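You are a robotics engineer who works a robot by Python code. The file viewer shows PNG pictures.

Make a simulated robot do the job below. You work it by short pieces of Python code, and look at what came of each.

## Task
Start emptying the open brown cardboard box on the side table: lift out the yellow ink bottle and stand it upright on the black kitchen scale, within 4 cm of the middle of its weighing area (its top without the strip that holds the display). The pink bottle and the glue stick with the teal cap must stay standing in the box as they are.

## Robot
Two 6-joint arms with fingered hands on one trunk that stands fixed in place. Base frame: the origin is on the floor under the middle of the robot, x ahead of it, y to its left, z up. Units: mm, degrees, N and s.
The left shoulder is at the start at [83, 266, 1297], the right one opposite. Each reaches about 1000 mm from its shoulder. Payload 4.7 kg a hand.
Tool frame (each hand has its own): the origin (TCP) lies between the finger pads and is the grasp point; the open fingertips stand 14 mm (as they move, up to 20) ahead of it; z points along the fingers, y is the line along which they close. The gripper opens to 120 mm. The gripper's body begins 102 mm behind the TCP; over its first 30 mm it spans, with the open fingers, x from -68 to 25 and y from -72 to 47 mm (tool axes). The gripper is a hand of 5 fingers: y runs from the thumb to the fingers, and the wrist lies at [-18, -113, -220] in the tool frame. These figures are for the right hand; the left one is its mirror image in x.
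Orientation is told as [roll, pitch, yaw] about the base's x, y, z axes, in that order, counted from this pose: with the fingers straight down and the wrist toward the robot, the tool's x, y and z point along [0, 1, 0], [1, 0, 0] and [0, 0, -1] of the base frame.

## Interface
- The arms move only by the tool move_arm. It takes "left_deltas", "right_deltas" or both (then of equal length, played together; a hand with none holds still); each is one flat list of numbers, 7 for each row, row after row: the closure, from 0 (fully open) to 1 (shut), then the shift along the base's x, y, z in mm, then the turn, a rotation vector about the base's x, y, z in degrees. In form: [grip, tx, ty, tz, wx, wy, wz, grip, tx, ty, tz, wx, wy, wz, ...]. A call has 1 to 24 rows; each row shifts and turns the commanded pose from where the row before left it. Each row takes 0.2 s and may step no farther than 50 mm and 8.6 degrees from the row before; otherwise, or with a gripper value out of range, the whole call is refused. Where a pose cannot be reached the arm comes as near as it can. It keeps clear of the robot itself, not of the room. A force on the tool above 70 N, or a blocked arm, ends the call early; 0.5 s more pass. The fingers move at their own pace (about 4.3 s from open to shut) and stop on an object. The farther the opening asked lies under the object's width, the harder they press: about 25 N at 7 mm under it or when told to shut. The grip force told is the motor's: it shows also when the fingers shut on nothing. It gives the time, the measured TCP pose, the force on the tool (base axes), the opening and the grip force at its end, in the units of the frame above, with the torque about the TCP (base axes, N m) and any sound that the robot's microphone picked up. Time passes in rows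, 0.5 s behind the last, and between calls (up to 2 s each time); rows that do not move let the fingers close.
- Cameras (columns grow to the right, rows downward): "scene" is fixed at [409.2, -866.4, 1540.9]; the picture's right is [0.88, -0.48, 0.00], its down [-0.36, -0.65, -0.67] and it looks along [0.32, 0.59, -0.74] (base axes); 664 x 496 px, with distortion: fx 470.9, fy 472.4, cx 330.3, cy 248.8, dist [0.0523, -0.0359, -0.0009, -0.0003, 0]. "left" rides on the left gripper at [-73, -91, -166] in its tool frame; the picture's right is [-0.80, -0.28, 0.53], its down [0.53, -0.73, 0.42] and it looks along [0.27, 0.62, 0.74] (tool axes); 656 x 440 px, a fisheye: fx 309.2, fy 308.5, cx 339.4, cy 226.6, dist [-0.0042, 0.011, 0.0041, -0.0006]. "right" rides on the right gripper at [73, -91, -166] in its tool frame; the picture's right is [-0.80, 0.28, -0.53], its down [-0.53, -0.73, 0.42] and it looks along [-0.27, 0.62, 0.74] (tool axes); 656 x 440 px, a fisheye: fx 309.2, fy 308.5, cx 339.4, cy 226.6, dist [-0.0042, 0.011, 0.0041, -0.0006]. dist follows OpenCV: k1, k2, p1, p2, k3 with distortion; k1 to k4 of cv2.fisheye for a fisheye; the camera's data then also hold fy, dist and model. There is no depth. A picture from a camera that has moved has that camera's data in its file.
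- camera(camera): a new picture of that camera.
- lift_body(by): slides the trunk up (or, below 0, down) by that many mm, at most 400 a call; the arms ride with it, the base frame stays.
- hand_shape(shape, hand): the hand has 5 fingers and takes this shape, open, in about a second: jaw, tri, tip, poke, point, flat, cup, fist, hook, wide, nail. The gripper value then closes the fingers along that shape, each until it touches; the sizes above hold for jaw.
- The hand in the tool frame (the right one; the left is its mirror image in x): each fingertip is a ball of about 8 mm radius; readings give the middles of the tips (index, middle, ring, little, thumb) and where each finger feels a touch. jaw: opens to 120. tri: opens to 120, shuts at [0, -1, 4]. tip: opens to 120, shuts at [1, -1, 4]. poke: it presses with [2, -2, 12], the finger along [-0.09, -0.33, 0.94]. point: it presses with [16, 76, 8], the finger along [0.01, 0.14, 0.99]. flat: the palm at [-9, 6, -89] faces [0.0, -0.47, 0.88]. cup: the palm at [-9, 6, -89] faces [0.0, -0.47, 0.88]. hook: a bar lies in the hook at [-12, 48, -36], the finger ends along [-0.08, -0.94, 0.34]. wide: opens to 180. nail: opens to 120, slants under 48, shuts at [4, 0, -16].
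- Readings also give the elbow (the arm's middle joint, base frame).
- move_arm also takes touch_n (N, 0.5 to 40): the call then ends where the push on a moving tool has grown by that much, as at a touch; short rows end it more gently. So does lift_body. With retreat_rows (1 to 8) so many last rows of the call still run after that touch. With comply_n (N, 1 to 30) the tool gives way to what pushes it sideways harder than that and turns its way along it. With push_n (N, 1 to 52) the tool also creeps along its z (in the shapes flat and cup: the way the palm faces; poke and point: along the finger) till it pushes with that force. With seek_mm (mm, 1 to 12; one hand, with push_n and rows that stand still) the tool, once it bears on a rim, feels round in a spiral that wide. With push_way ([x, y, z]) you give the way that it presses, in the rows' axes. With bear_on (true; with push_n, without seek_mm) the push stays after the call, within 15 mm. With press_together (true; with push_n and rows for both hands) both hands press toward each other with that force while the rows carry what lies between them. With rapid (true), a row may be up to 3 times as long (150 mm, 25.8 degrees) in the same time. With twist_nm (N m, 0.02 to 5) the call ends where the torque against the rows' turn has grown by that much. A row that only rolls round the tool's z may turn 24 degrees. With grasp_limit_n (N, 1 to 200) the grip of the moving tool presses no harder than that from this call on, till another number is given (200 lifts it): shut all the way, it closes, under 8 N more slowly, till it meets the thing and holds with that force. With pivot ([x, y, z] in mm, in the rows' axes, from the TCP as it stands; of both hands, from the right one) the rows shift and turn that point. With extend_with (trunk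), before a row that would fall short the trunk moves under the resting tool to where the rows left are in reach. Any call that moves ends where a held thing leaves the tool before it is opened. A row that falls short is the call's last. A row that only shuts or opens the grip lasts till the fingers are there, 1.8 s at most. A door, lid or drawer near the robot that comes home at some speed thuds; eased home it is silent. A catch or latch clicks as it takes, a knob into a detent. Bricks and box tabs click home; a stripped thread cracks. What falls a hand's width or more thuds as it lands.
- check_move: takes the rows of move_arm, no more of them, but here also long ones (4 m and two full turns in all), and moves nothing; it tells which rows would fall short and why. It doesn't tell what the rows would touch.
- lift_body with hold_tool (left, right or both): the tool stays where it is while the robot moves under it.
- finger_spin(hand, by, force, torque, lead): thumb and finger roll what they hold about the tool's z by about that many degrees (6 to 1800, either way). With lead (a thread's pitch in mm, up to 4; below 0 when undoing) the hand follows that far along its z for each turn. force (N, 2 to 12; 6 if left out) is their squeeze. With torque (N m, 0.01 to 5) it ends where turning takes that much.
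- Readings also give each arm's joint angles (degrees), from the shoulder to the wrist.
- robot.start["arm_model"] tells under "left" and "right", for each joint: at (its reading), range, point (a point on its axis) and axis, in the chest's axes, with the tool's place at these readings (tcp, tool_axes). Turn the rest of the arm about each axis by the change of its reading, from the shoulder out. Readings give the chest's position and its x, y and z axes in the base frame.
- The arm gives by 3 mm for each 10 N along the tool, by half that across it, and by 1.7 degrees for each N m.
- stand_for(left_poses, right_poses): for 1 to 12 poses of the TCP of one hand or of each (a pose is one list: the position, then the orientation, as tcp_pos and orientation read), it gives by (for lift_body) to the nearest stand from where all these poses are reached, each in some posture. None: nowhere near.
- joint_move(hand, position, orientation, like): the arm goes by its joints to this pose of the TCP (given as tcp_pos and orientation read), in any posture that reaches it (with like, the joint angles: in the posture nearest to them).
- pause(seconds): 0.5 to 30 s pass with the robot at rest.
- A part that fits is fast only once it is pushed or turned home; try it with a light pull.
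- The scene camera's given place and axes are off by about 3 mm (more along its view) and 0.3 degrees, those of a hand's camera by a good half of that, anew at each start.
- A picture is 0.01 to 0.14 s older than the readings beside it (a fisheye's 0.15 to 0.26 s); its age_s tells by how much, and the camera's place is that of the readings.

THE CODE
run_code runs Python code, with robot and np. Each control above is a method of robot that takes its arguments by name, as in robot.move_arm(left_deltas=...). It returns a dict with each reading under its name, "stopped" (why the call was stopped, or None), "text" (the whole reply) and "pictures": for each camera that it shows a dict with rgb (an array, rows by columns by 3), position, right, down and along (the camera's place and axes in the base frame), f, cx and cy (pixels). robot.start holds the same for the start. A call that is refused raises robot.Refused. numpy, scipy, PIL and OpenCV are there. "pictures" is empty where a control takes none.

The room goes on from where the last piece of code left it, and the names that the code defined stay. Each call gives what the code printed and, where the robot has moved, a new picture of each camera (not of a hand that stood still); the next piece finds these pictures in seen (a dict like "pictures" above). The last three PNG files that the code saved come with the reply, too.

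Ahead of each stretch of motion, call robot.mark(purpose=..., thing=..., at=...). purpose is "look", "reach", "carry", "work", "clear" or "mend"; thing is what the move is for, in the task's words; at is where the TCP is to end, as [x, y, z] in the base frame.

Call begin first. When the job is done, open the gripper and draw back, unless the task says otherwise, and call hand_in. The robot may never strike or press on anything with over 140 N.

Request:
begin()

```text
The code runs in /workdir/runs/start0.
time: 0.0
left_tcp_pos: [728.0, 263.6, 964.7]
left_orientation: [0.1, 0.1, 0.0]
left_wrist_force: [-0.2, 0.5, 0.4]
left_wrist_torque: [-0.01, 0.03, 0.0]
left_width: 119.7
left_finger_force: 0.0
left_shape: jaw
left_fingertips: [[-7.0, 67.7, 4.3], [13.6, 67.8, 4.7], [33.0, 68.7, 0.1], [51.0, 67.6, -21.7], [-0.3, -68.4, 3.1]]
left_joint angles: [36.5, 15.1, 0.0, 99.8, 11.7, -97.8, 12.1]
left_elbow: [361.2, 346.7, 981.4]
right_tcp_pos: [381.6, -455.5, 964.7]
right_orientation: [0.2, 0.1, 0.2]
right_wrist_force: [-0.8, -0.9, -1.0]
right_wrist_torque: [0.05, -0.04, -0.03]
right_width: 120.0
right_finger_force: 0.0
right_shape: jaw
right_fingertips: [[6.8, 68.4, 3.8], [-12.9, 68.2, 5.1], [-33.3, 69.3, 0.3], [-50.4, 66.7, -21.9], [0.5, -69.2, 2.3]]
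right_joint angles: [-21.8, 82.5, 0.0, 144.1, 38.6, -59.7, 57.8]
right_elbow: [26.0, -689.1, 1238.0]
trunk travel left (down, up): [-769.0, 171.0]
chest position: [4.2, -2.5, 1292.6]
chest axes: [[1.0, 0.0004, -0.0031], [-0.0004, 1.0, 0.0013], [0.0031, -0.0013, 1.0]]
at 0 s; pictures: scene, right, left
```

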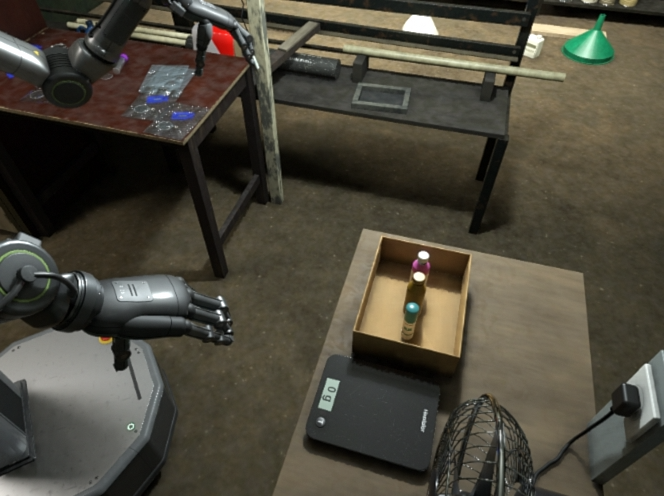

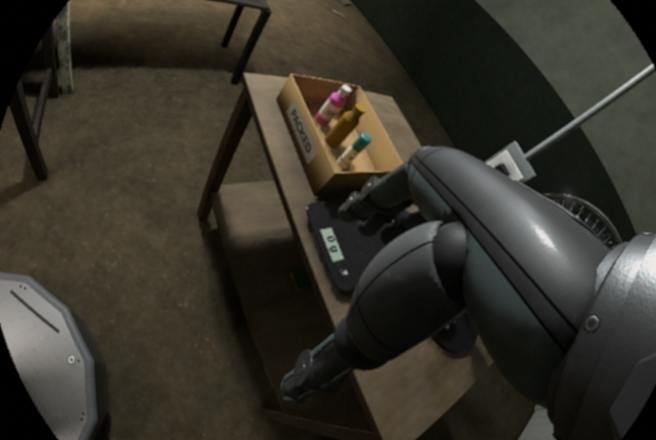

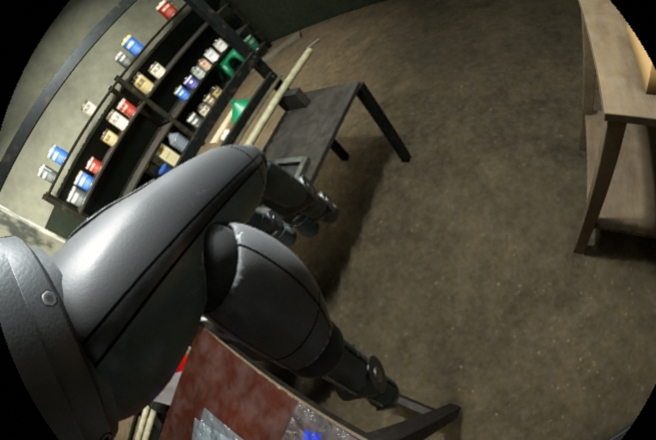

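```python
import cv2, json
from PIL import Image
S=robot.start
print(S.keys())
for k,p in S['pictures'].items():
    print(k,{a:(b if a!='rgb' else b.shape) for a,b in p.items()})
print(S['arm_model'])
def crop(p,box,s,name):
    im=Image.fromarray(np.asarray(p['rgb']).astype(np.uint8)).crop(box)
    im=im.resize((im.width*s,im.height*s),Image.BICUBIC); im.save(name)
P0=S['pictures']
crop(P0['scene'],(340,220,490,380),6,'a.png')
crop(P0['right'],(260,55,430,215),6,'b.png')
crop(P0['scene'],(280,330,500,496),4,'c.png')
```

```text
dict_keys(['stopped', 'text', 'time', 'left_tcp_pos', 'left_orientation', 'left_wrist_force', 'left_wrist_torque', 'left_width', 'left_finger_force', 'left_shape', 'left_fingertips', 'left_joint angles', 'left_elbow', 'right_tcp_pos', 'right_orientation', 'right_wrist_force', 'right_wrist_torque', 'right_width', 'right_finger_force', 'right_shape', 'right_fingertips', 'right_joint angles', 'right_elbow', 'trunk travel left (down, up)', 'chest position', 'chest axes', 'pictures', 'arm_model'])
scene {'position': array([ 409.2, -866.4, 1540.9]), 'right': array([ 0.8767, -0.4811,  0.    ]), 'down': array([-0.3561, -0.649 , -0.6723]), 'along': array([ 0.3235,  0.5894, -0.7403]), 'f': 470.9, 'cx': 330.3, 'cy': 248.8, 'fy': 472.4, 'dist': array([ 0.0523, -0.0359, -0.0009, -0.0003,  0.    ]), 'model': 'radial', 'age_s': 0.025, 'rgb': (496, 664, 3)}
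right {'position': array([ 289.4, -382.3, 1130.8]), 'right': array([ 0.2829, -0.8046,  0.5223]), 'down': array([-0.7332, -0.5325, -0.4231]), 'along': array([ 0.6185, -0.2632, -0.7404]), 'f': 309.2, 'cx': 339.4, 'cy': 226.6, 'fy': 308.5, 'dist': array([-0.0042,  0.011 ,  0.0041, -0.0006]), 'model': 'fisheye', 'age_s': 0.196, 'rgb': (440, 656, 3)}
left {'position': array([ 637.6,  192.9, 1130.6]), 'right': array([-0.2792, -0.8037, -0.5255]), 'down': array([-0.7346,  0.5311, -0.4221]), 'along': array([ 0.6185,  0.2682, -0.7387]), 'f': 309.2, 'cx': 339.4, 'cy': 226.6, 'fy': 308.5, 'dist': array([-0.0042,  0.011 ,  0.0041, -0.0006]), 'model': 'fisheye', 'age_s': 0.171, 'rgb': (440, 656, 3)}
{'left': {'at': [36.51, 15.13, 0.0, 99.79, 11.71, -97.77, 12.12], 'range': [[-66.0, 170.0], [-23.0, 147.0], [0.0, 0.0], [2.0, 144.0], [-164.0, 164.0], [-115.0, 115.0], [-172.0, 172.0]], 'point': [[66.0, 193.0, 0.3], [79.3, 267.3, 4.4], [155.7, 293.2, -95.0], [360.1, 347.9, -308.6], [455.5, 331.8, -257.7], [608.2, 285.9, -103.7], [641.5, 285.8, -147.4]], 'axis': [[0.0009, -0.9557, -0.2942], [0.802, -0.175, 0.5711], [0.0, 0.0, 0.0], [-0.0205, -0.9636, -0.2665], [-0.6888, 0.2069, -0.6948], [-0.1672, -0.9779, -0.1254], [-0.6058, 0.0016, 0.7956]], 'slides': [False, False, False, False, False, False, False], 'tcp': [722.7, 267.6, -323.4], 'tool_axes': [[0.0002, 1.0, -0.0019], [1.0, -0.0002, 0.005], [0.005, -0.0019, -1.0]]}, 'right': {'at': [-21.83, 82.48, 0.0, 144.14, 38.61, -59.67, 57.83], 'range': [[-66.0, 170.0], [-23.0, 147.0], [0.0, 0.0], [2.0, 144.0], [-164.0, 164.0], [-115.0, 115.0], [-172.0, 172.0]], 'point': [[66.0, -189.5, 0.8], [57.7, -264.6, 2.4], [37.8, -390.5, -10.6], [21.5, -687.7, -52.3], [112.9, -632.9, -76.4], [261.5, -470.7, -104.0], [294.8, -470.6, -147.8]], 'axis': [[-0.0009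, -0.9549, 0.2968], [-0.9294, 0.1104, 0.3523], [0.0, 0.0, 0.0], [0.335, -0.1489, 0.9304], [0.6702, 0.7318, -0.1242], [0.6751, -0.5314, 0.5118], [0.6047, 0.0012, -0.7964]], 'slides': [False, False, False, False, False, False, False], 'tcp': [375.7, -452.6, -323.8], 'tool_axes': [[-0.0017, 1.0, 0.0002], [1.0, 0.0017, 0.0037], [0.0037, 0.0003, -1.0]]}}
at 0 s; pictures: a.png, b.png, c.png
```

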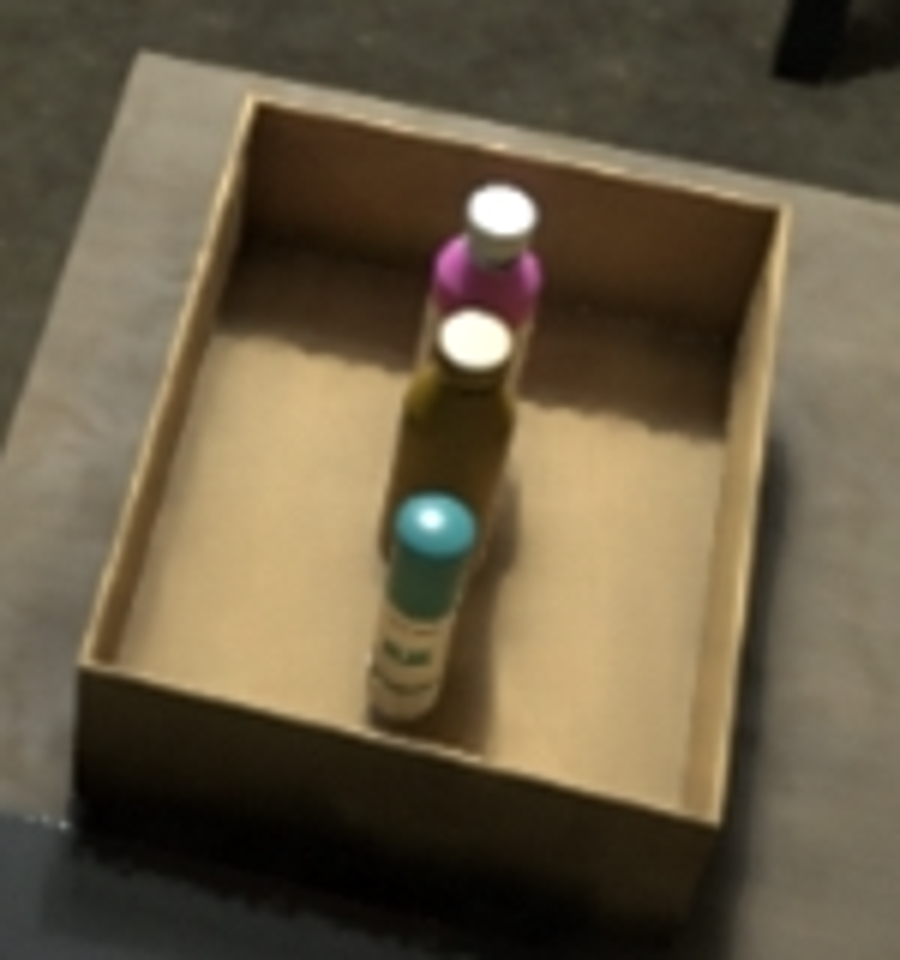

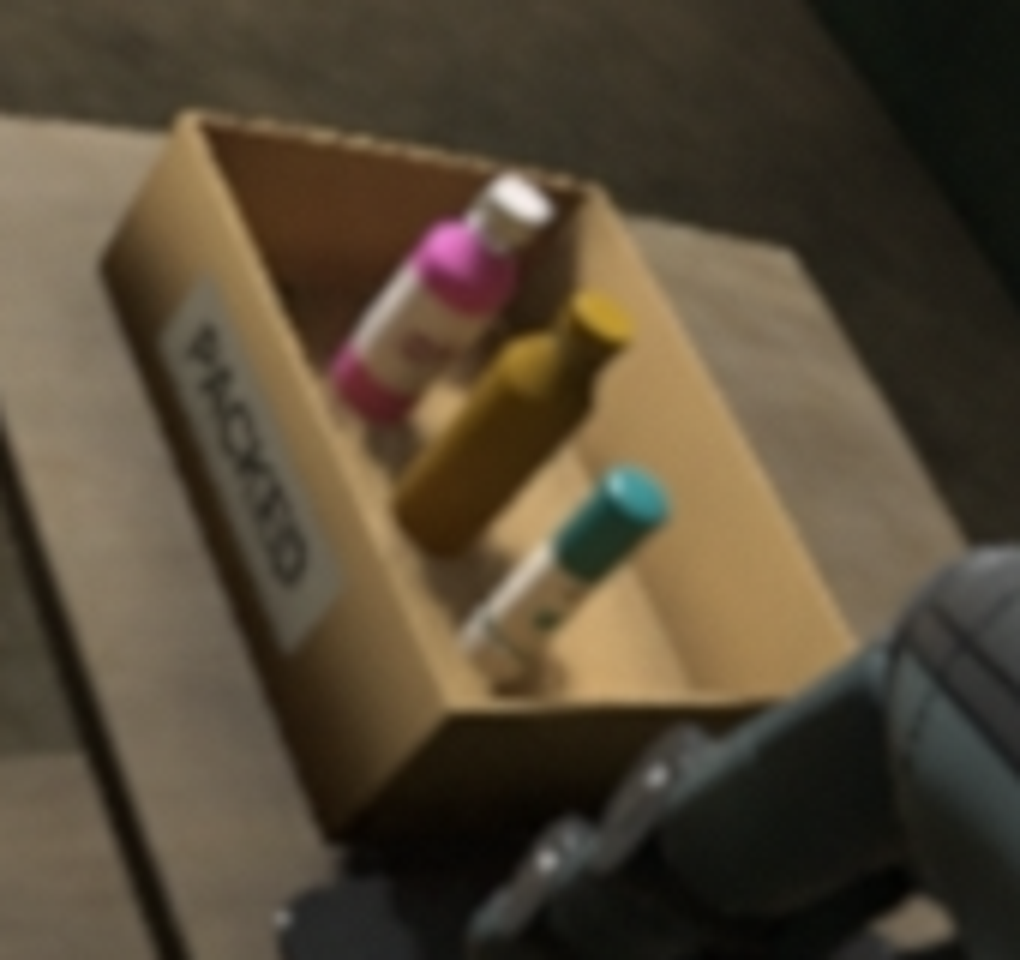

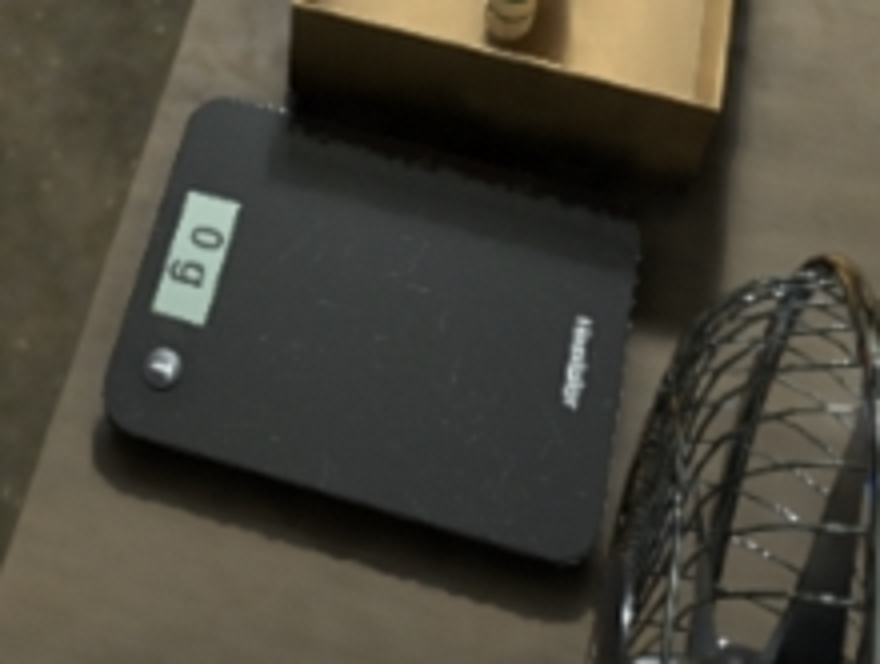

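```python
def ray(p,u,v):
    K=np.array([[p['f'],0,p['cx']],[0,p['fy'],p['cy']],[0,0,1]])
    pt=np.array([[[u,v]]],float)
    if p['model']=='fisheye': n=cv2.fisheye.undistortPoints(pt,K,np.array(p['dist'],float).reshape(4,1))[0,0]
    else: n=cv2.undistortPoints(pt,K,np.array(p['dist'],float))[0,0]
    d=n[0]*np.array(p['right'])+n[1]*np.array(p['down'])+np.array(p['along'])
    return np.array(p['position'],float),d/np.linalg.norm(d)
def proj(p,X):
    X=np.atleast_2d(np.array(X,float))-np.array(p['position'])
    R=np.array([p['right'],p['down'],p['along']]); c=X@R.T
    K=np.array([[p['f'],0,p['cx']],[0,p['fy'],p['cy']],[0,0,1]])
    if p['model']=='fisheye': uv,_=cv2.fisheye.projectPoints(c.reshape(-1,1,3),np.zeros(3),np.zeros(3),K,np.array(p['dist'],float).reshape(4,1))
    else: uv,_=cv2.projectPoints(c,np.zeros(3),np.zeros(3),K,np.array(p['dist'],float))
    return uv.reshape(-1,2)
def tri(obs):
    A=np.zeros((3,3));b=np.zeros(3);rs=[]
    for p,u,v in obs:
        o,d=ray(p,u,v);M=np.eye(3)-np.outer(d,d);A+=M;b+=M@o;rs.append((o,d))
    X=np.linalg.solve(A,b)
    return X,[np.linalg.norm(np.cross(X-o,d)) for o,d in rs]
def onz(p,u,v,z):
    o,d=ray(p,u,v);return o+d*(z-o[2])/d[2]
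sa=lambda x,y:(340+(x+.5)/6-.5,220+(y+.5)/6-.5)
rb=lambda x,y:(260+(x+.5)/6-.5,55+(y+.5)/6-.5)
sc=lambda x,y:(280+(x+.5)/4-.5,330+(y+.5)/4-.5)
np.set_printoptions(precision=1,suppress=True)
for n,a,b in [('pink',(502,210),(521,198)),('yellow',(475,339),(602,318)),('glue',(435,523),(637,493)),
   ('c_farL',(250,96),(188,117)),('c_farR',(787,207),(595,187)),('c_nearL',(82,664),(447,713)),('nearL bottom',(77,820),(333,838))]:
    X,e=tri([(P0['scene'],*sa(*a)),(P0['right'],*rb(*b))]);print(n,X,np.array(e))
print('table corner',tri([(P0['scene'],*sa(140,52)),(P0['right'],244,73)]))
print('table corner2',tri([(P0['scene'],583.5,273),(P0['right'],*rb(793,250))]))
crop(P0['right'],(280,170,440,330),6,'b.png')
crop(P0['right'],(420,100,656,380),4,'a.png')
crop(P0['scene'],(420,340,664,496),4,'c.png')
```

```text
pink [ 884.9 -396.3  814.8] [1.8 1.8]
yellow [ 839.9 -441.3  820.2] [2.1 2.1]
glue [ 797.3 -483.3  798.9] [1.7 1.7]
c_farL [ 859.  -283.5  780. ] [2.5 2.5]
c_farR [ 998.6 -420.6  779.1] [1.6 1.6]
c_nearL [ 679.4 -463.2  777.5] [2.1 2.1]
nearL bottom [ 679.6 -468.   699.4] [3.7 3.7]
table corner (array([ 879.6, -179.4,  700.6]), [np.float64(2.873204907497443), np.float64(2.8732049074972923)])
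table corner2 (array([1245.2, -541.2,  700.3]), [np.float64(1.2030402948810766), np.float64(1.2030402948810472)])
at 0 s; pictures: b.png, a.png, c.png
```

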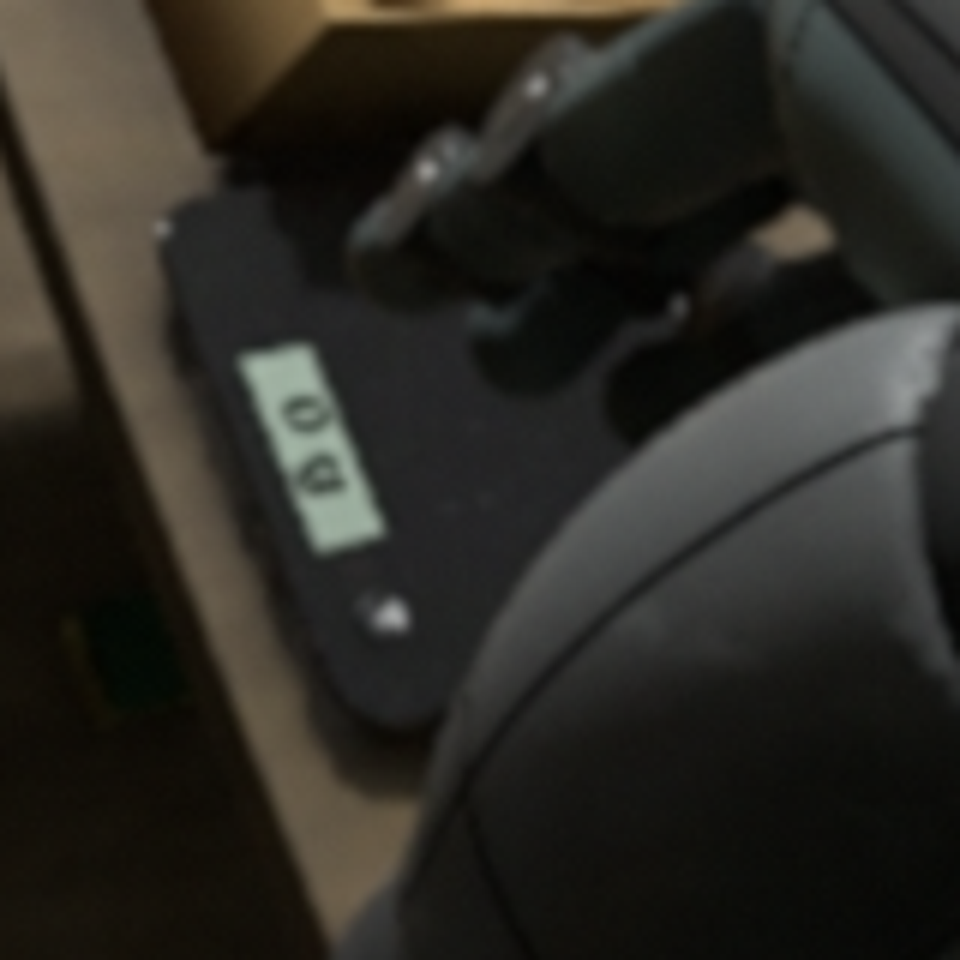

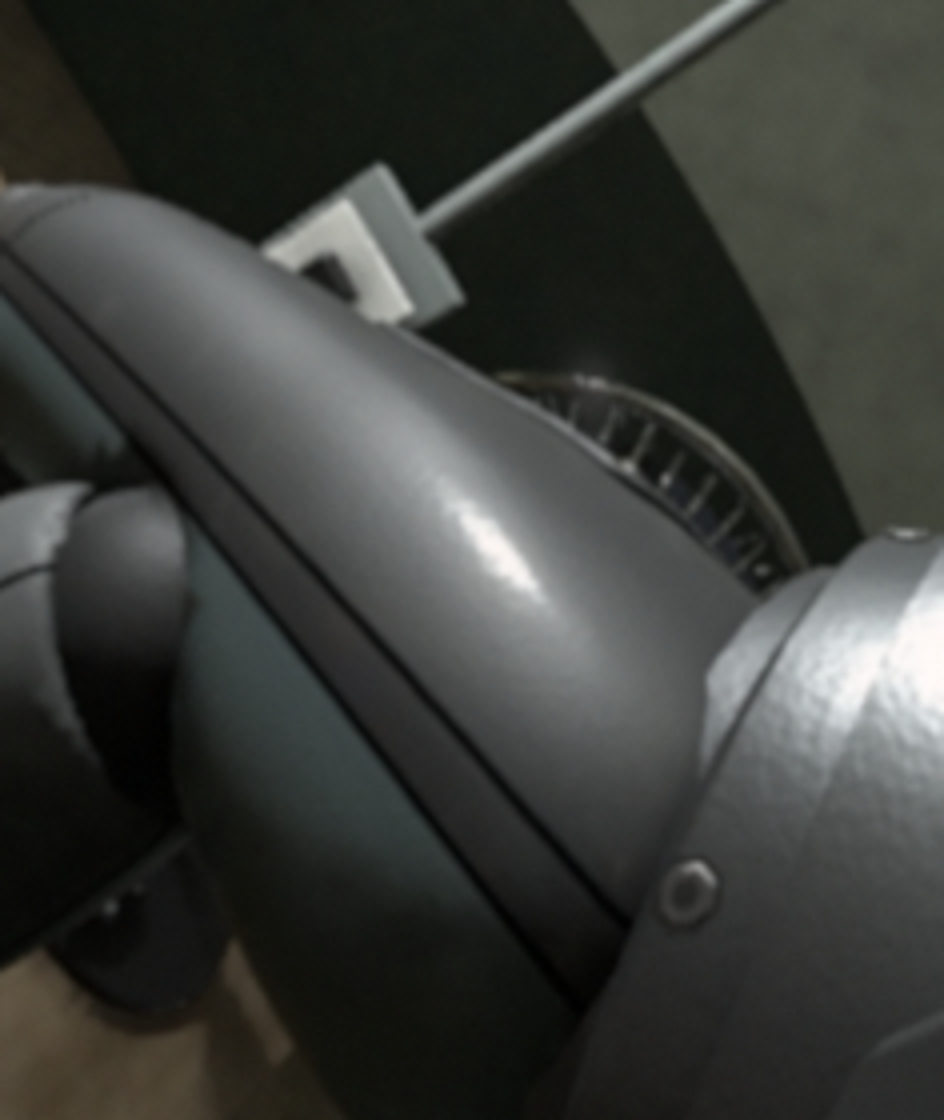

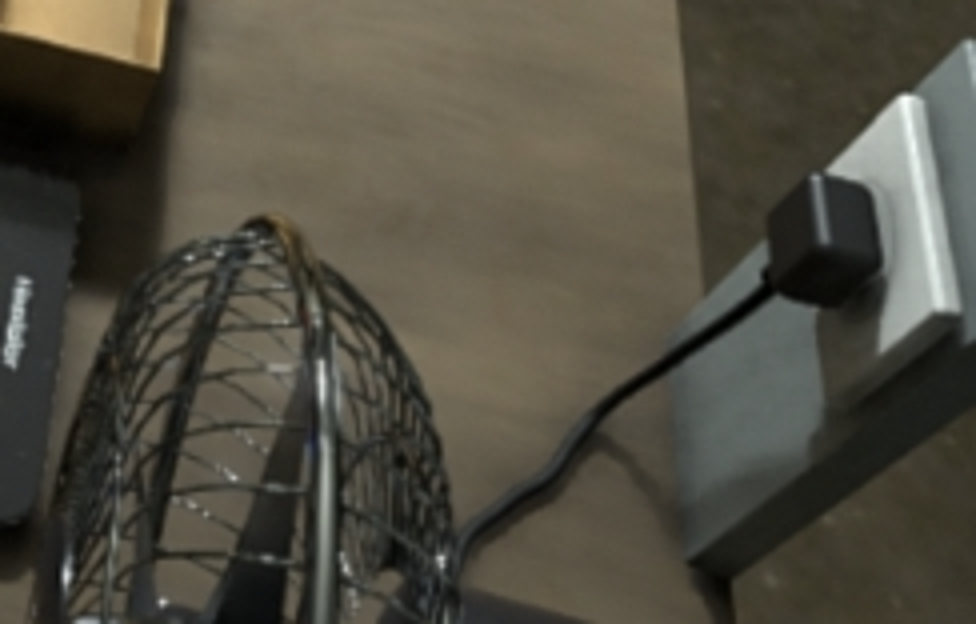

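```python
rd=lambda x,y:(280+(x+.5)/6-.5,170+(y+.5)/6-.5)
for n,a,b in [('d1',(188,191),(238,356)),('d2',(241,202),(310,343)),('d3',(205,326),(386,535)),('d4',(151,314),(316,556)),('btn',(161,367),(385,612))]:
    X,e=tri([(P0['scene'],*sc(*a)),(P0['right'],*rd(*b))]);print(n,X,np.array(e))
def ortho(p,z,x0,x1,y0,y1,s,name,gain=1):
    xs=np.arange(x0,x1,1/s);ys=np.arange(y1,y0,-1/s)
    XX,YY=np.meshgrid(xs,ys)
    uv=proj(p,np.stack([XX.ravel(),YY.ravel(),np.full(XX.size,z)],1)).reshape(*XX.shape,2).astype(np.float32)
    im=cv2.remap(np.asarray(p['rgb']).astype(np.uint8),uv[...,0],uv[...,1],cv2.INTER_CUBIC)
    im=(255*(im/255.)**(1/gain)).astype(np.uint8).copy()
    for x in range(int(np.ceil(x0/50)*50),x1,50):
        cv2.line(im,(int((x-x0)*s),0),(int((x-x0)*s),8),(255,255,0));cv2.putText(im,str(x),(int((x-x0)*s),22),0,.45,(255,255,0))
        for y in range(int(np.ceil(y0/50)*50),y1,50):
            cv2.circle(im,(int((x-x0)*s),int((y1-y)*s)),1,(255,255,0))
    for y in range(int(np.ceil(y0/50)*50),y1,50):
        cv2.putText(im,str(y),(2,int((y1-y)*s)),0,.45,(255,255,0))
    Image.fromarray(im).save(name)
ortho(P0['scene'],722,520,870,-760,-420,3,'a.png',1.7)
ortho(P0['scene'],779,650,1030,-630,-260,2.5,'b.png',1.3)
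print(onz(P0['scene'],*sa(720,823),779))
# widths
o=P0['scene']['position']
for n,a,b,z in [('ycap',(438,339),(512,341),820),('ybody',(402,415),(515,430),790),('pcap',(467,210),(538,212),815),('pbody',(432,275),(543,285),785),('glue',(396,520),(475,527),799)]:
    A=onz(P0['scene'],*sa(*a),z);B=onz(P0['scene'],*sa(*b),z);print(n,np.linalg.norm(A-B),(A+B)/2)
```

```text
d1 [ 604.6 -495.6  719.4] [0.6 0.6]
d2 [ 622.8 -513.5  720.7] [1.3 1.3]
d3 [ 579.7 -556.8  719.7] [1.4 1.4]
d4 [ 561.6 -539.5  718.3] [1.1 1.1]
btn [ 554.4 -563.7  721.9] [0.3 0.3]
[ 820.3 -601.6  779. ]
ycap 24.018280738808688 [ 841.4 -439.5  820. ]
ybody 37.16903792238992 [ 833.8 -447.6  790. ]
pcap 24.125819447519067 [ 886.1 -394.9  815. ]
pbody 38.297117224031 [ 882. -399.  785.]
glue 24.923721962224075 [ 798.7 -482.   799. ]
at 0 s; pictures: a.png, b.png
```

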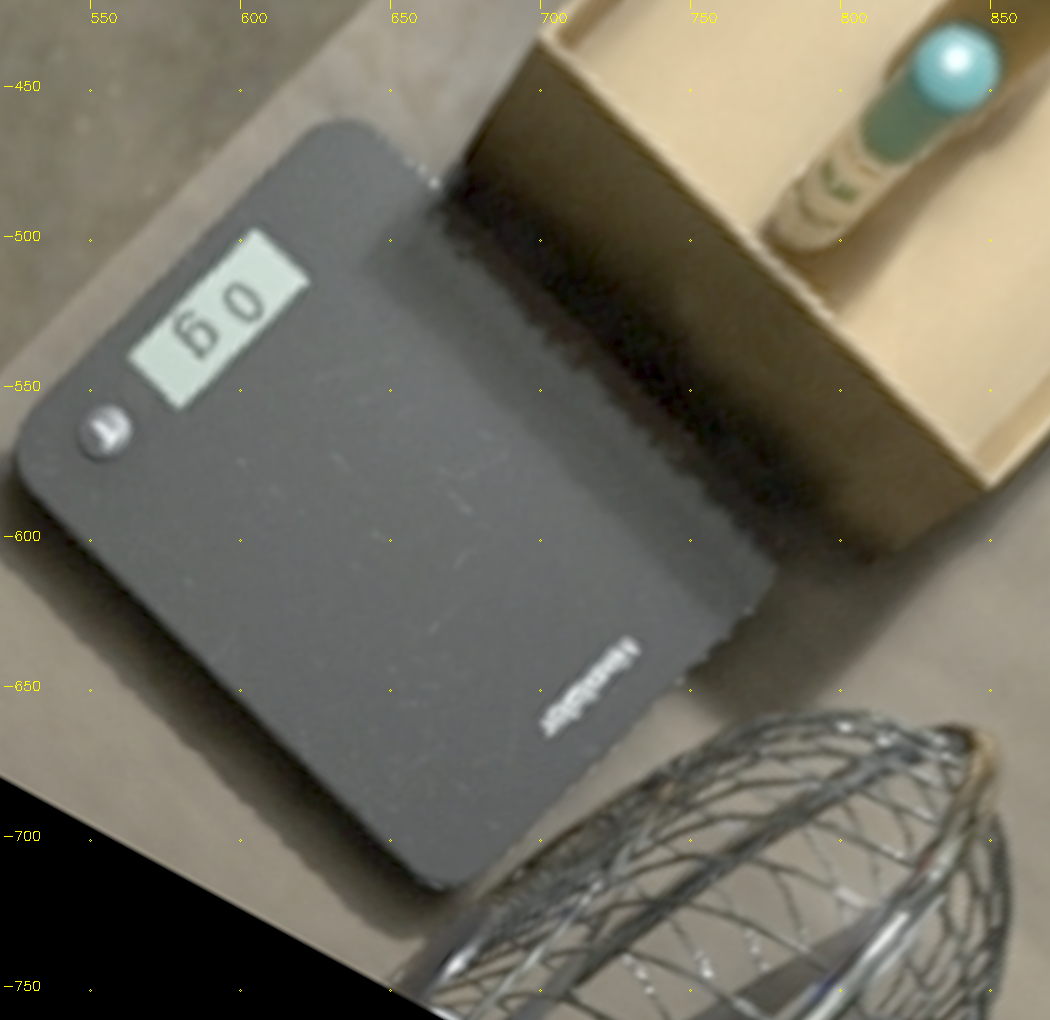

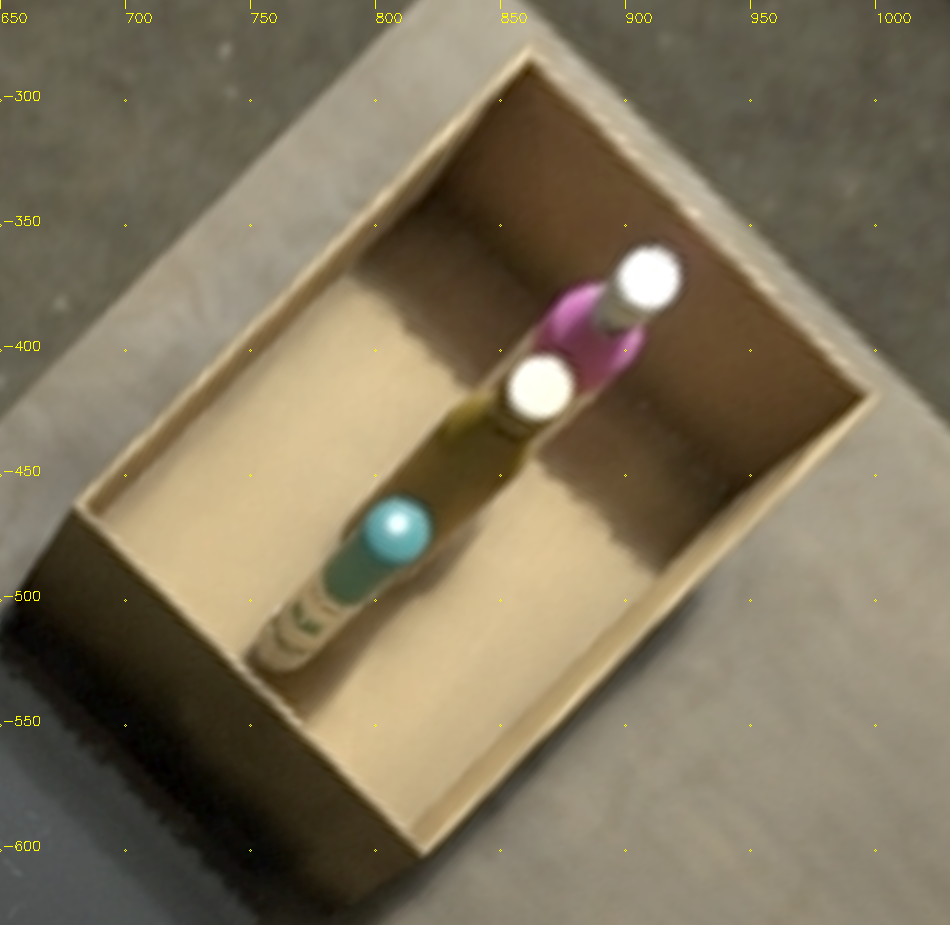

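```python
from scipy.optimize import least_squares
from scipy.spatial.transform import Rotation as Rot
f1=lambda x,y:(420+x/4,340+y/4); f2=lambda x,y:(420+x/4,100+y/4)
obs=[(P0['scene'],*f1(*q)) for q in [(268,217),(295,250),(318,330),(327,450),(325,600),(215,290),(175,400),(150,540)]]+[(P0['right'],*f2(*q)) for q in [(505,377),(590,383),(680,418),(750,480),(803,560)]]
def res(q):
    C=q[:3];n=np.array([np.cos(q[3])*np.cos(q[5]),np.sin(q[3])*np.cos(q[5]),np.sin(q[5])]);e1=np.cross(n,[0,0,1]);e1/=np.linalg.norm(e1);e2=np.cross(n,e1)
    t=np.linspace(0,2*np.pi,3000);X=C+q[4]*(np.outer(np.cos(t),e1)+np.outer(np.sin(t),e2))
    U={id(P0['scene']):proj(P0['scene'],X),id(P0['right']):proj(P0['right'],X)}
    return [np.min(np.linalg.norm(U[id(p)]-[u,v],axis=1)) for p,u,v in obs]+[q[5]*5]
r=least_squares(res,[680,-760,920,np.radians(135),110,0],x_scale=[10,10,10,.1,10,.1],diff_step=1e-3);print(r.x[:3],np.degrees(r.x[[3,5]]),r.x[4],r.fun)
print('fan base',onz(P0['right'],*f2(150,1020),700),onz(P0['right'],*f2(220,950),700),onz(P0['right'],*f2(55,955),700))
def overlay(p,box,s,circs,name,gain=1.4):
    im=Image.fromarray((255*(np.asarray(p['rgb'])/255.)**(1/gain)).astype(np.uint8)).crop(box);im=np.array(im.resize((im.width*s,im.height*s),Image.BICUBIC))
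    t=np.linspace(0,2*np.pi,40)
    for x,y,z,rr in circs:
        uv=proj(p,np.stack([x+rr*np.cos(t),y+rr*np.sin(t),np.full(40,z)],1))
        for u,v in (uv-box[:2]+.5)*s-.5: cv2.circle(im,(int(round(u)),int(round(v))),1,(0,255,255),-1)
    Image.fromarray(im).save(name)
Y=onz(P0['right'],*rb(602,318),820);print(Y)
overlay(P0['right'],(315,90,385,160),14,[(Y[0],Y[1],820,12),(Y[0],Y[1],805,12),(Y[0],Y[1],788,19),(Y[0],Y[1],703,19)],'a.png')
Y=onz(P0['scene'],*sa(475,339),820);print(Y)
overlay(P0['scene'],(385,255,455,325),14,[(Y[0],Y[1],820,12),(Y[0],Y[1],805,12),(Y[0],Y[1],788,19),(Y[0],Y[1],703,19)],'b.png')
print(robot.stand_for(right_poses=[[842,-439,790,0,0,-45],[842,-439,815,0,0,-45],[842,-439,950,0,0,-45],[667,-602,950,0,0,-45],[667,-602,810,0,0,-45]])['text'])
print(robot.check_move(right_deltas=[0.4,400,16,-40,0,0,-45, 0.4,60,0,-40,0,0,0, .4,0,0,-70,0,0,0, .4,0,0,-25,0,0,0, 1,0,0,150,0,0,0, 1,-175,-163,0,0,0,0, 1,0,0,-125,0,0,0])['text'])
```

```text
[ 600.5 -828.1  957.7] [135.8  -0.3] 138.5200355164177 [ 0.7  0.4  0.5  0.3  0.2  0.4  0.7  0.7  0.8  0.5  0.2  0.1  0.4 -0. ]
fan base [ 529.1 -899.1  700. ] [ 593.6 -958.4  700. ] [ 537.7 -815.7  700. ]
[ 837.  -442.4  820. ]
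[ 841.6 -439.1  820. ]
by: -200.0
every row is in reach
right fingertips at the last pose, as now bent (base frame): [[718.0, -645.0, 812.0], [704.0, -659.0, 811.0], [691.0, -674.0, 816.0], [677.0, -685.0, 838.0], [616.0, -553.0, 813.0]]
at 0 s; pictures: scene, a.png, b.png
```

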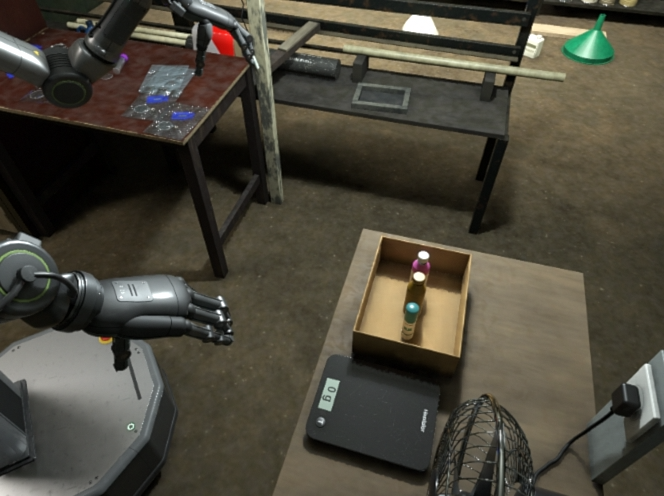

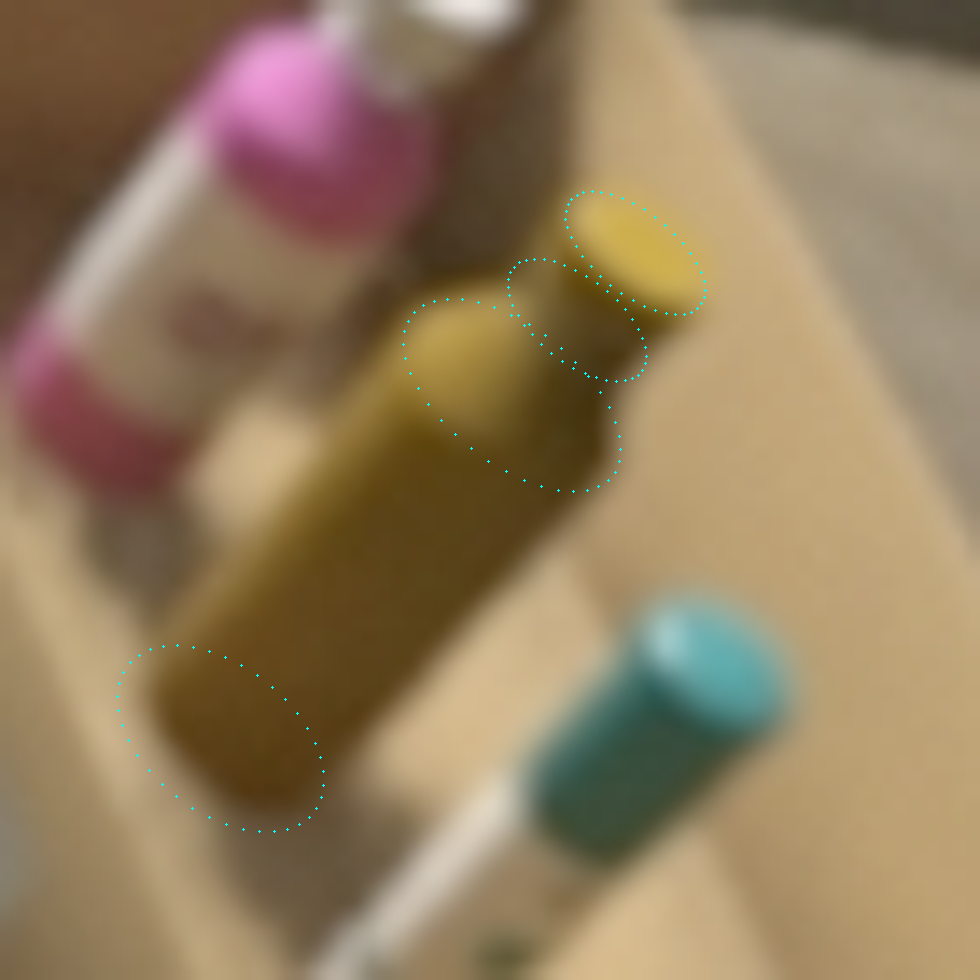

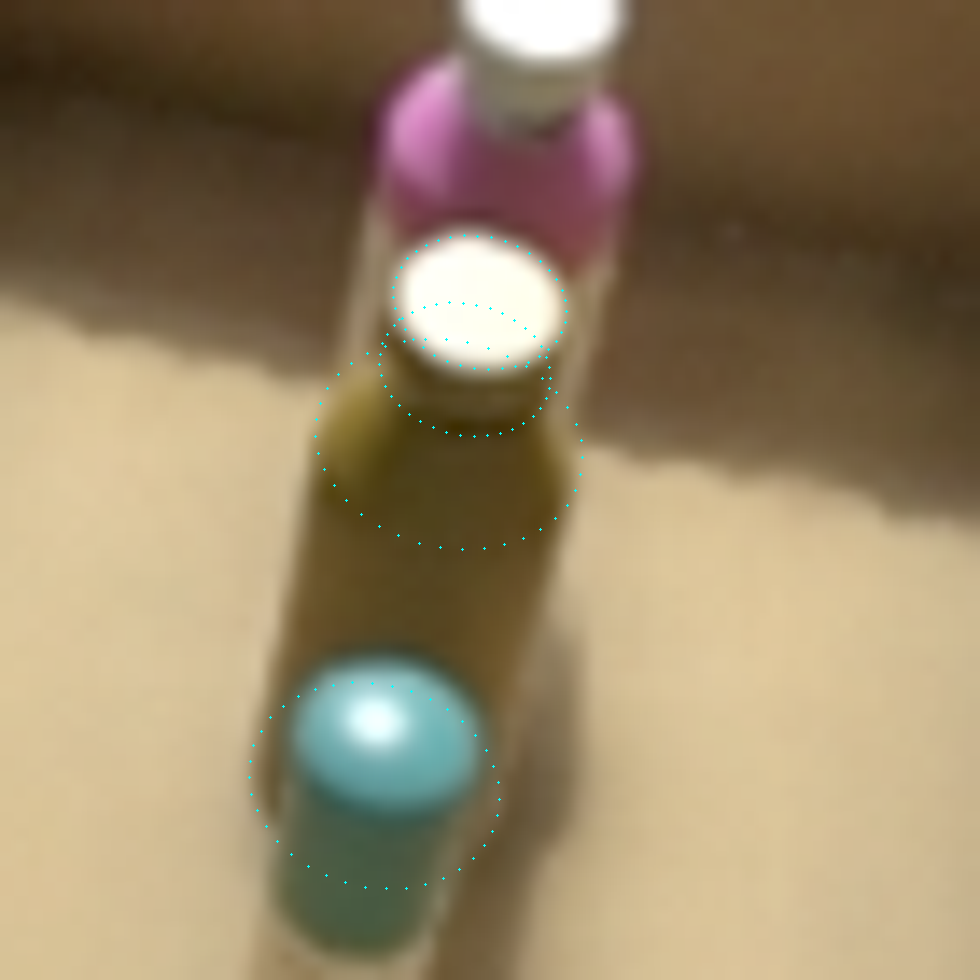

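```python
M=S['arm_model']['right'];CP=np.array(S['chest position']);CA=np.array(S['chest axes'])
R0=np.array([[0,1,0],[1,0,0],[0,0,-1]],float).T
def Rof(o): return Rot.from_euler('xyz',o,degrees=True).as_matrix()@R0
def fk(q):
    R=np.eye(3);t=np.zeros(3);pts=[]
    for i in range(7):
        ax=np.array(M['axis'][i]);p=np.array(M['point'][i]);pts.append(CP+CA.T@(R@p+t))
        Ri=Rot.from_rotvec(ax*np.radians(q[i]-M['at'][i])).as_matrix()
        t=t+R@(p-Ri@p);R=R@Ri
    return CP+CA.T@(R@np.array(M['tcp'])+t),CA.T@R@np.array(M['tool_axes']).T,pts
def ik(pos,o,q0):
    def f(q):
        p,R,_=fk(q);return np.r_[p-pos,300*Rot.from_matrix(R@Rof(o).T).as_rotvec(),q[2]]
    r=least_squares(f,q0);return r.x,np.linalg.norm(r.fun)
q=np.array(M['at'])
for pos,o in [([500,-450,960],[0,0,-12]),([650,-445,950],[0,0,-28]),([780,-440,920],[0,0,-45]),([842,-439,870],[0,0,-45]),([842,-439,815],[0,0,-45]),([842,-439,785],[0,0,-45]),([842,-439,950],[0,0,-45]),([750,-520,950],[0,0,-25]),([668,-598,900],[0,0,-10]),([668,-598,810],[0,0,-10])]:
    q,e=ik(np.array(pos),o,q);print(pos,o,q,round(e,1),fk(q)[2][3],fk(q)[2][5], robot.stand_for(right_poses=[pos+o])['text'])
```

```text
[500, -450, 960] [0, 0, -12] [  5.5  52.8   0.  132.1  36.2 -92.4  43.3] 0.0 [ 138.  -606.  1039.2] [ 385.3 -443.9 1180.2] by: 0.0
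[650, -445, 950] [0, 0, -28] [  24.8   33.2    0.   108.7   14.2 -100.8   37.2] 0.0 [ 281.3 -485.6  986.9] [ 541.5 -407.5 1170.2] by: 0.0
[780, -440, 920] [0, 0, -45] [ 40.1  23.2   0.   77.3  -4.  -91.6  45.1] 0.0 [ 383.1 -398.1 1020.8] [ 687.2 -372.4 1140.2] by: -100.0
[842, -439, 870] [0, 0, -45] [ 47.6  20.7  -0.   53.6  -6.8 -75.5  47.1] 0.0 [ 423.3 -368.1 1055.9] [ 749.2 -371.4 1090.2] by: -200.0
[842, -439, 815] [0, 0, -45] [ 47.3  19.2  -0.   45.2  -8.7 -67.   49.4] 0.0 [ 422.1 -357.8 1050.3] [ 749.2 -371.4 1035.2] by: -200.0
[842, -439, 785] [0, 0, -45] [ 48.   18.4  -0.   38.7 -10.  -61.4  51.1] 0.0 [ 425.6 -351.  1052.4] [ 749.2 -371.4 1005.2] by: -200.0
[842, -439, 950] [0, 0, -45] [ 50.3  23.1  -0.   61.3  -4.4 -85.7  44.6] 0.0 [ 434.8 -380.  1078.2] [ 749.2 -371.4 1170.2] by: -100.0
[750, -520, 950] [0, 0, -25] [ 34.7  37.6  -0.   82.5  20.1 -84.6  27.5] 0.0 [ 337.5 -500.2 1044. ] [ 639.7 -488.2 1170.2] by: -100.0
[668, -598, 900] [0, 0, -10] [ 20.3  49.7   0.   84.8  41.8 -69.8  12.4] 0.0 [ 233.3 -582.9 1050.4] [ 553.2 -595.8 1120.2] by: -100.0
[668, -598, 810] [0, 0, -10] [ 18.4  43.3  -0.   76.2  38.  -60.7   6.8] 0.0 [ 229.1 -551.2 1011.9] [ 553.2 -595.8 1030.2] by: -200.0
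at 0 s; pictures: scene
```

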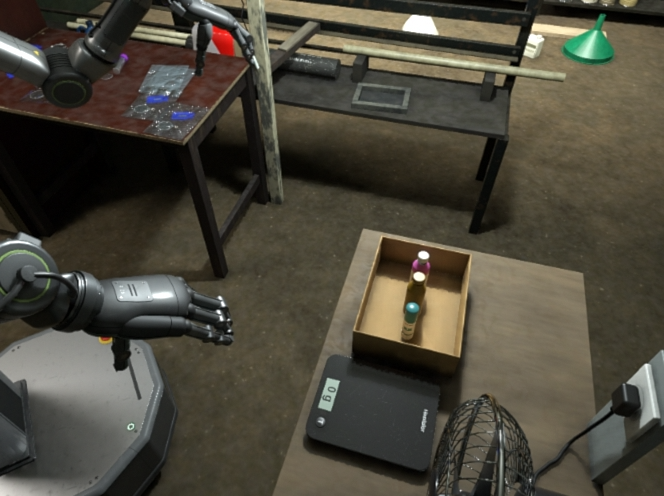

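```python
robot.mark(purpose="reach",thing="yellow ink bottle",at=[842,-439,865])
r=robot.hand_shape(shape="tri",hand="right");print(r['text'])
```

```text
time: 0.9
left_tcp_pos: [729.9, 264.0, 964.7]
left_orientation: [0.2, 0.1, 0.0]
left_wrist_force: [-0.6, 0.0, -0.1]
left_wrist_torque: [0.02, 0.01, 0.0]
left_width: 119.7
left_finger_force: 0.1
left_shape: jaw
left_fingertips: [[-7.0, 67.7, 4.3], [13.6, 67.8, 4.7], [33.0, 68.7, 0.1], [51.0, 67.6, -21.7], [-0.3, -68.4, 3.1]]
left_joint angles: [36.6, 15.1, 0.0, 99.7, 11.6, -97.9, 12.1]
left_elbow: [363.1, 346.5, 983.1]
right_tcp_pos: [381.4, -455.7, 965.1]
right_orientation: [0.2, 0.2, 0.2]
right_wrist_force: [0.5, 0.2, 0.6]
right_wrist_torque: [0.0, 0.01, -0.03]
right_width: 118.6
right_finger_force: 0.1
right_shape: tri
right_fingertips: [[10.3, 67.8, 4.8], [-11.1, 68.4, 6.0], [-29.5, -8.5, -63.8], [-43.8, -10.2, -66.5], [-0.1, -69.6, 1.6]]
right_joint angles: [-21.8, 82.6, 0.0, 144.1, 38.8, -59.6, 57.9]
right_elbow: [27.2, -689.8, 1241.7]
trunk travel left (down, up): [-769.0, 171.0]
chest position: [4.1, -2.5, 1292.6]
chest axes: [[1.0, -0.0001, -0.003], [0.0001, 1.0, 0.0013], [0.003, -0.0013, 1.0]]
at 1 s; pictures: scene
```

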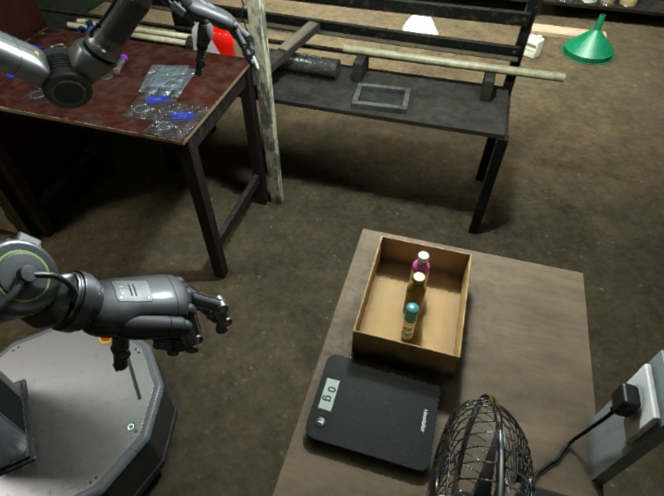

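```python
from math import comb
def bez(ctrl,n,ease=True):
    C=np.array(ctrl,float);k=len(C)-1;t=np.linspace(0,1,600)
    B=sum(comb(k,i)*np.outer(t**i*(1-t)**(k-i),C[i]) for i in range(k+1))
    L=np.r_[0,np.cumsum(np.linalg.norm(np.diff(B,axis=0),axis=1))]
    w=np.minimum(1,np.minimum(np.arange(1,n+1),np.arange(n,0,-1))/3.5) if ease else np.ones(n)
    s=np.r_[0,np.cumsum(w)]/w.sum()
    return np.stack([np.interp(s*L[-1],L,B[:,j]) for j in range(3)],1),s
def mkrows(P,s,rv,g):
    rows=[]
    for i in range(len(P)-1): rows+=[float(g)]+list(map(float,P[i+1]-P[i]))+list(map(float,np.array(rv)*(s[i+1]-s[i])))
    return rows
def rvto(o0,o1): return Rot.from_matrix(Rof(o1)@Rof(o0).T).as_rotvec(degrees=True)
def show(r):
    print('stopped',r['stopped']);print('\n'.join(l for l in r['text'].split('\n') if not l.startswith('left')))
p0=np.array(r['right_tcp_pos'])
P,s=bez([p0,[650,-447,945],[825,-441,925],[840,-441,865]],16)
rows=mkrows(P,s,rvto(r['right_orientation'],[0,0,-45]),0.45)
print(np.array(rows).reshape(-1,7))
c=robot.check_move(right_deltas=rows);print(c['text'])
if 'every row is in reach' in c['text']:
    r=robot.move_arm(right_deltas=rows);show(r)
```

```text
[[  0.5  10.2   0.3  -0.8  -0.   -0.   -1. ]
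 [  0.5  20.4   0.7  -1.6  -0.   -0.   -1.9]
 [  0.5  30.6   1.   -2.4  -0.   -0.   -2.9]
 [  0.5  35.7   1.2  -2.9  -0.   -0.   -3.4]
 [  0.5  35.7   1.2  -3.1  -0.   -0.   -3.4]
 [  0.5  35.7   1.2  -3.4  -0.   -0.   -3.4]
 [  0.5  35.7   1.2  -3.7  -0.   -0.   -3.4]
 [  0.5  35.6   1.2  -4.2  -0.   -0.   -3.4]
 [  0.5  35.5   1.2  -4.8  -0.   -0.   -3.4]
 [  0.5  35.4   1.2  -5.6  -0.   -0.   -3.4]
 [  0.5  35.2   1.1  -6.9  -0.   -0.   -3.4]
 [  0.5  34.8   1.1  -8.8  -0.   -0.   -3.4]
 [  0.5  33.8   1.1 -12.   -0.   -0.   -3.4]
 [  0.5  26.6   0.8 -15.3  -0.   -0.   -2.9]
 [  0.5  13.7   0.3 -15.1  -0.   -0.   -1.9]
 [  0.5   3.9   0.1  -9.5  -0.   -0.   -1. ]]
every row is in reach
right fingertips at the last pose, as now bent (base frame): [[894.0, -481.0, 862.0], [879.0, -496.0, 861.0], [811.0, -454.0, 930.0], [801.0, -463.0, 933.0], [790.0, -391.0, 864.0]]
stopped None
time: 5.5
right_tcp_pos: [838.9, -440.3, 866.6]
right_orientation: [-0.3, -0.1, -45.0]
right_wrist_force: [1.1, 0.3, -0.1]
right_wrist_torque: [-0.03, -0.02, 0.02]
right_width: 66.1
right_finger_force: 0.1
right_shape: tri
right_fingertips: [[10.2, 42.6, 3.8], [-10.2, 41.9, 4.9], [-30.6, -9.6, -65.3], [-43.0, -10.2, -73.9], [-0.3, -42.1, 3.7]]
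right_joint angles: [46.3, 20.7, 0.0, 56.6, -7.1, -76.9, 47.0]
right_elbow: [419.1, -370.8, 1048.9]
right joints allow a turn about the tool's z of: [40.0, -80.0]
trunk travel left (down, up): [-769.0, 171.0]
chest position: [6.5, -1.5, 1292.0]
chest axes: [[1.0, 0.0, -0.0051], [0.0, 1.0, 0.0003], [0.0051, -0.0003, 1.0]]
at 5 s; pictures: scene, right
```

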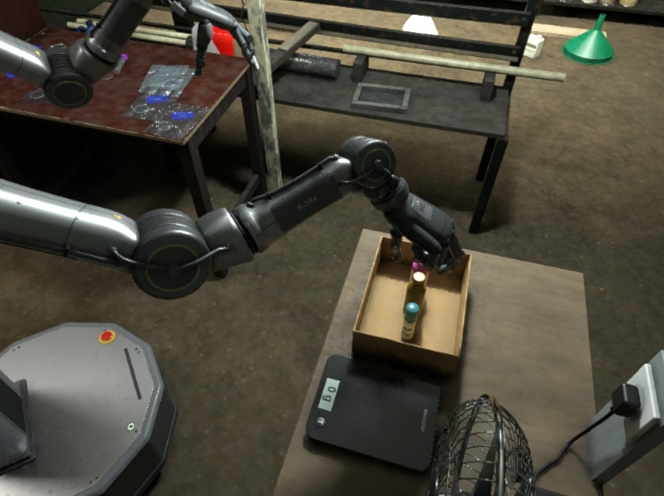

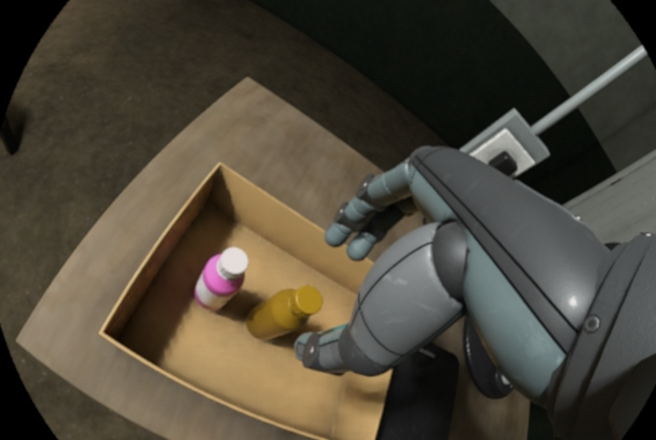

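```python
P1=dict(seen);r1=r
X,e=tri([(P0['scene'],*sa(475,339)),(P0['right'],*rb(602,318)),(P1['right'],309,299.5)]);print(X,np.array(e))
X2,e=tri([(P0['right'],*rb(602,318)),(P1['right'],309,299.5)]);print(X2,np.array(e))
print('pink',tri([(P0['scene'],*sa(502,210)),(P0['right'],*rb(521,198)),(P1['right'],234.5,259.5)]))
Y=onz(P1['right'],309,299.5,X[2]);print(Y)
T=np.array(r['right_tcp_pos'])+np.array(r['right_fingertips'])@Rof(r['right_orientation']).T
print(T)
overlay(P1['right'],(220,210,390,370),6,[(Y[0],Y[1],Y[2],11.5),(Y[0],Y[1],808,11.5),(Y[0],Y[1],788,17.5),(Y[0],Y[1],704,17.5)]+[(*T[i],1) for i in (0,1,4)],'a.png')
overlay(P1['scene'],(360,190,490,350),6,[(Y[0],Y[1],Y[2],11.5)]+[(*T[i],1) for i in range(5)],'b.png',1.8)
overlay(P1['scene'],(280,330,500,496),4,[],'c.png',1.8)
```

```text
[ 841.2 -442.6  820.9] [2.7 2.9 3.5]
[ 843.1 -445.   817.9] [2.3 2.3]
pink (array([ 886.9, -397.2,  814.9]), [np.float64(2.688234838367312), np.float64(2.4659548673912948), np.float64(3.3640040218173275)])
[ 843.4 -445.8  820.9]
[[ 876.2 -463.2  862.8]
 [ 861.3 -477.2  861.8]
 [ 810.6 -454.8  932. ]
 [ 801.5 -463.1  940.7]
 [ 808.9 -410.8  862.8]]
at 5 s; pictures: a.png, b.png, c.png
```

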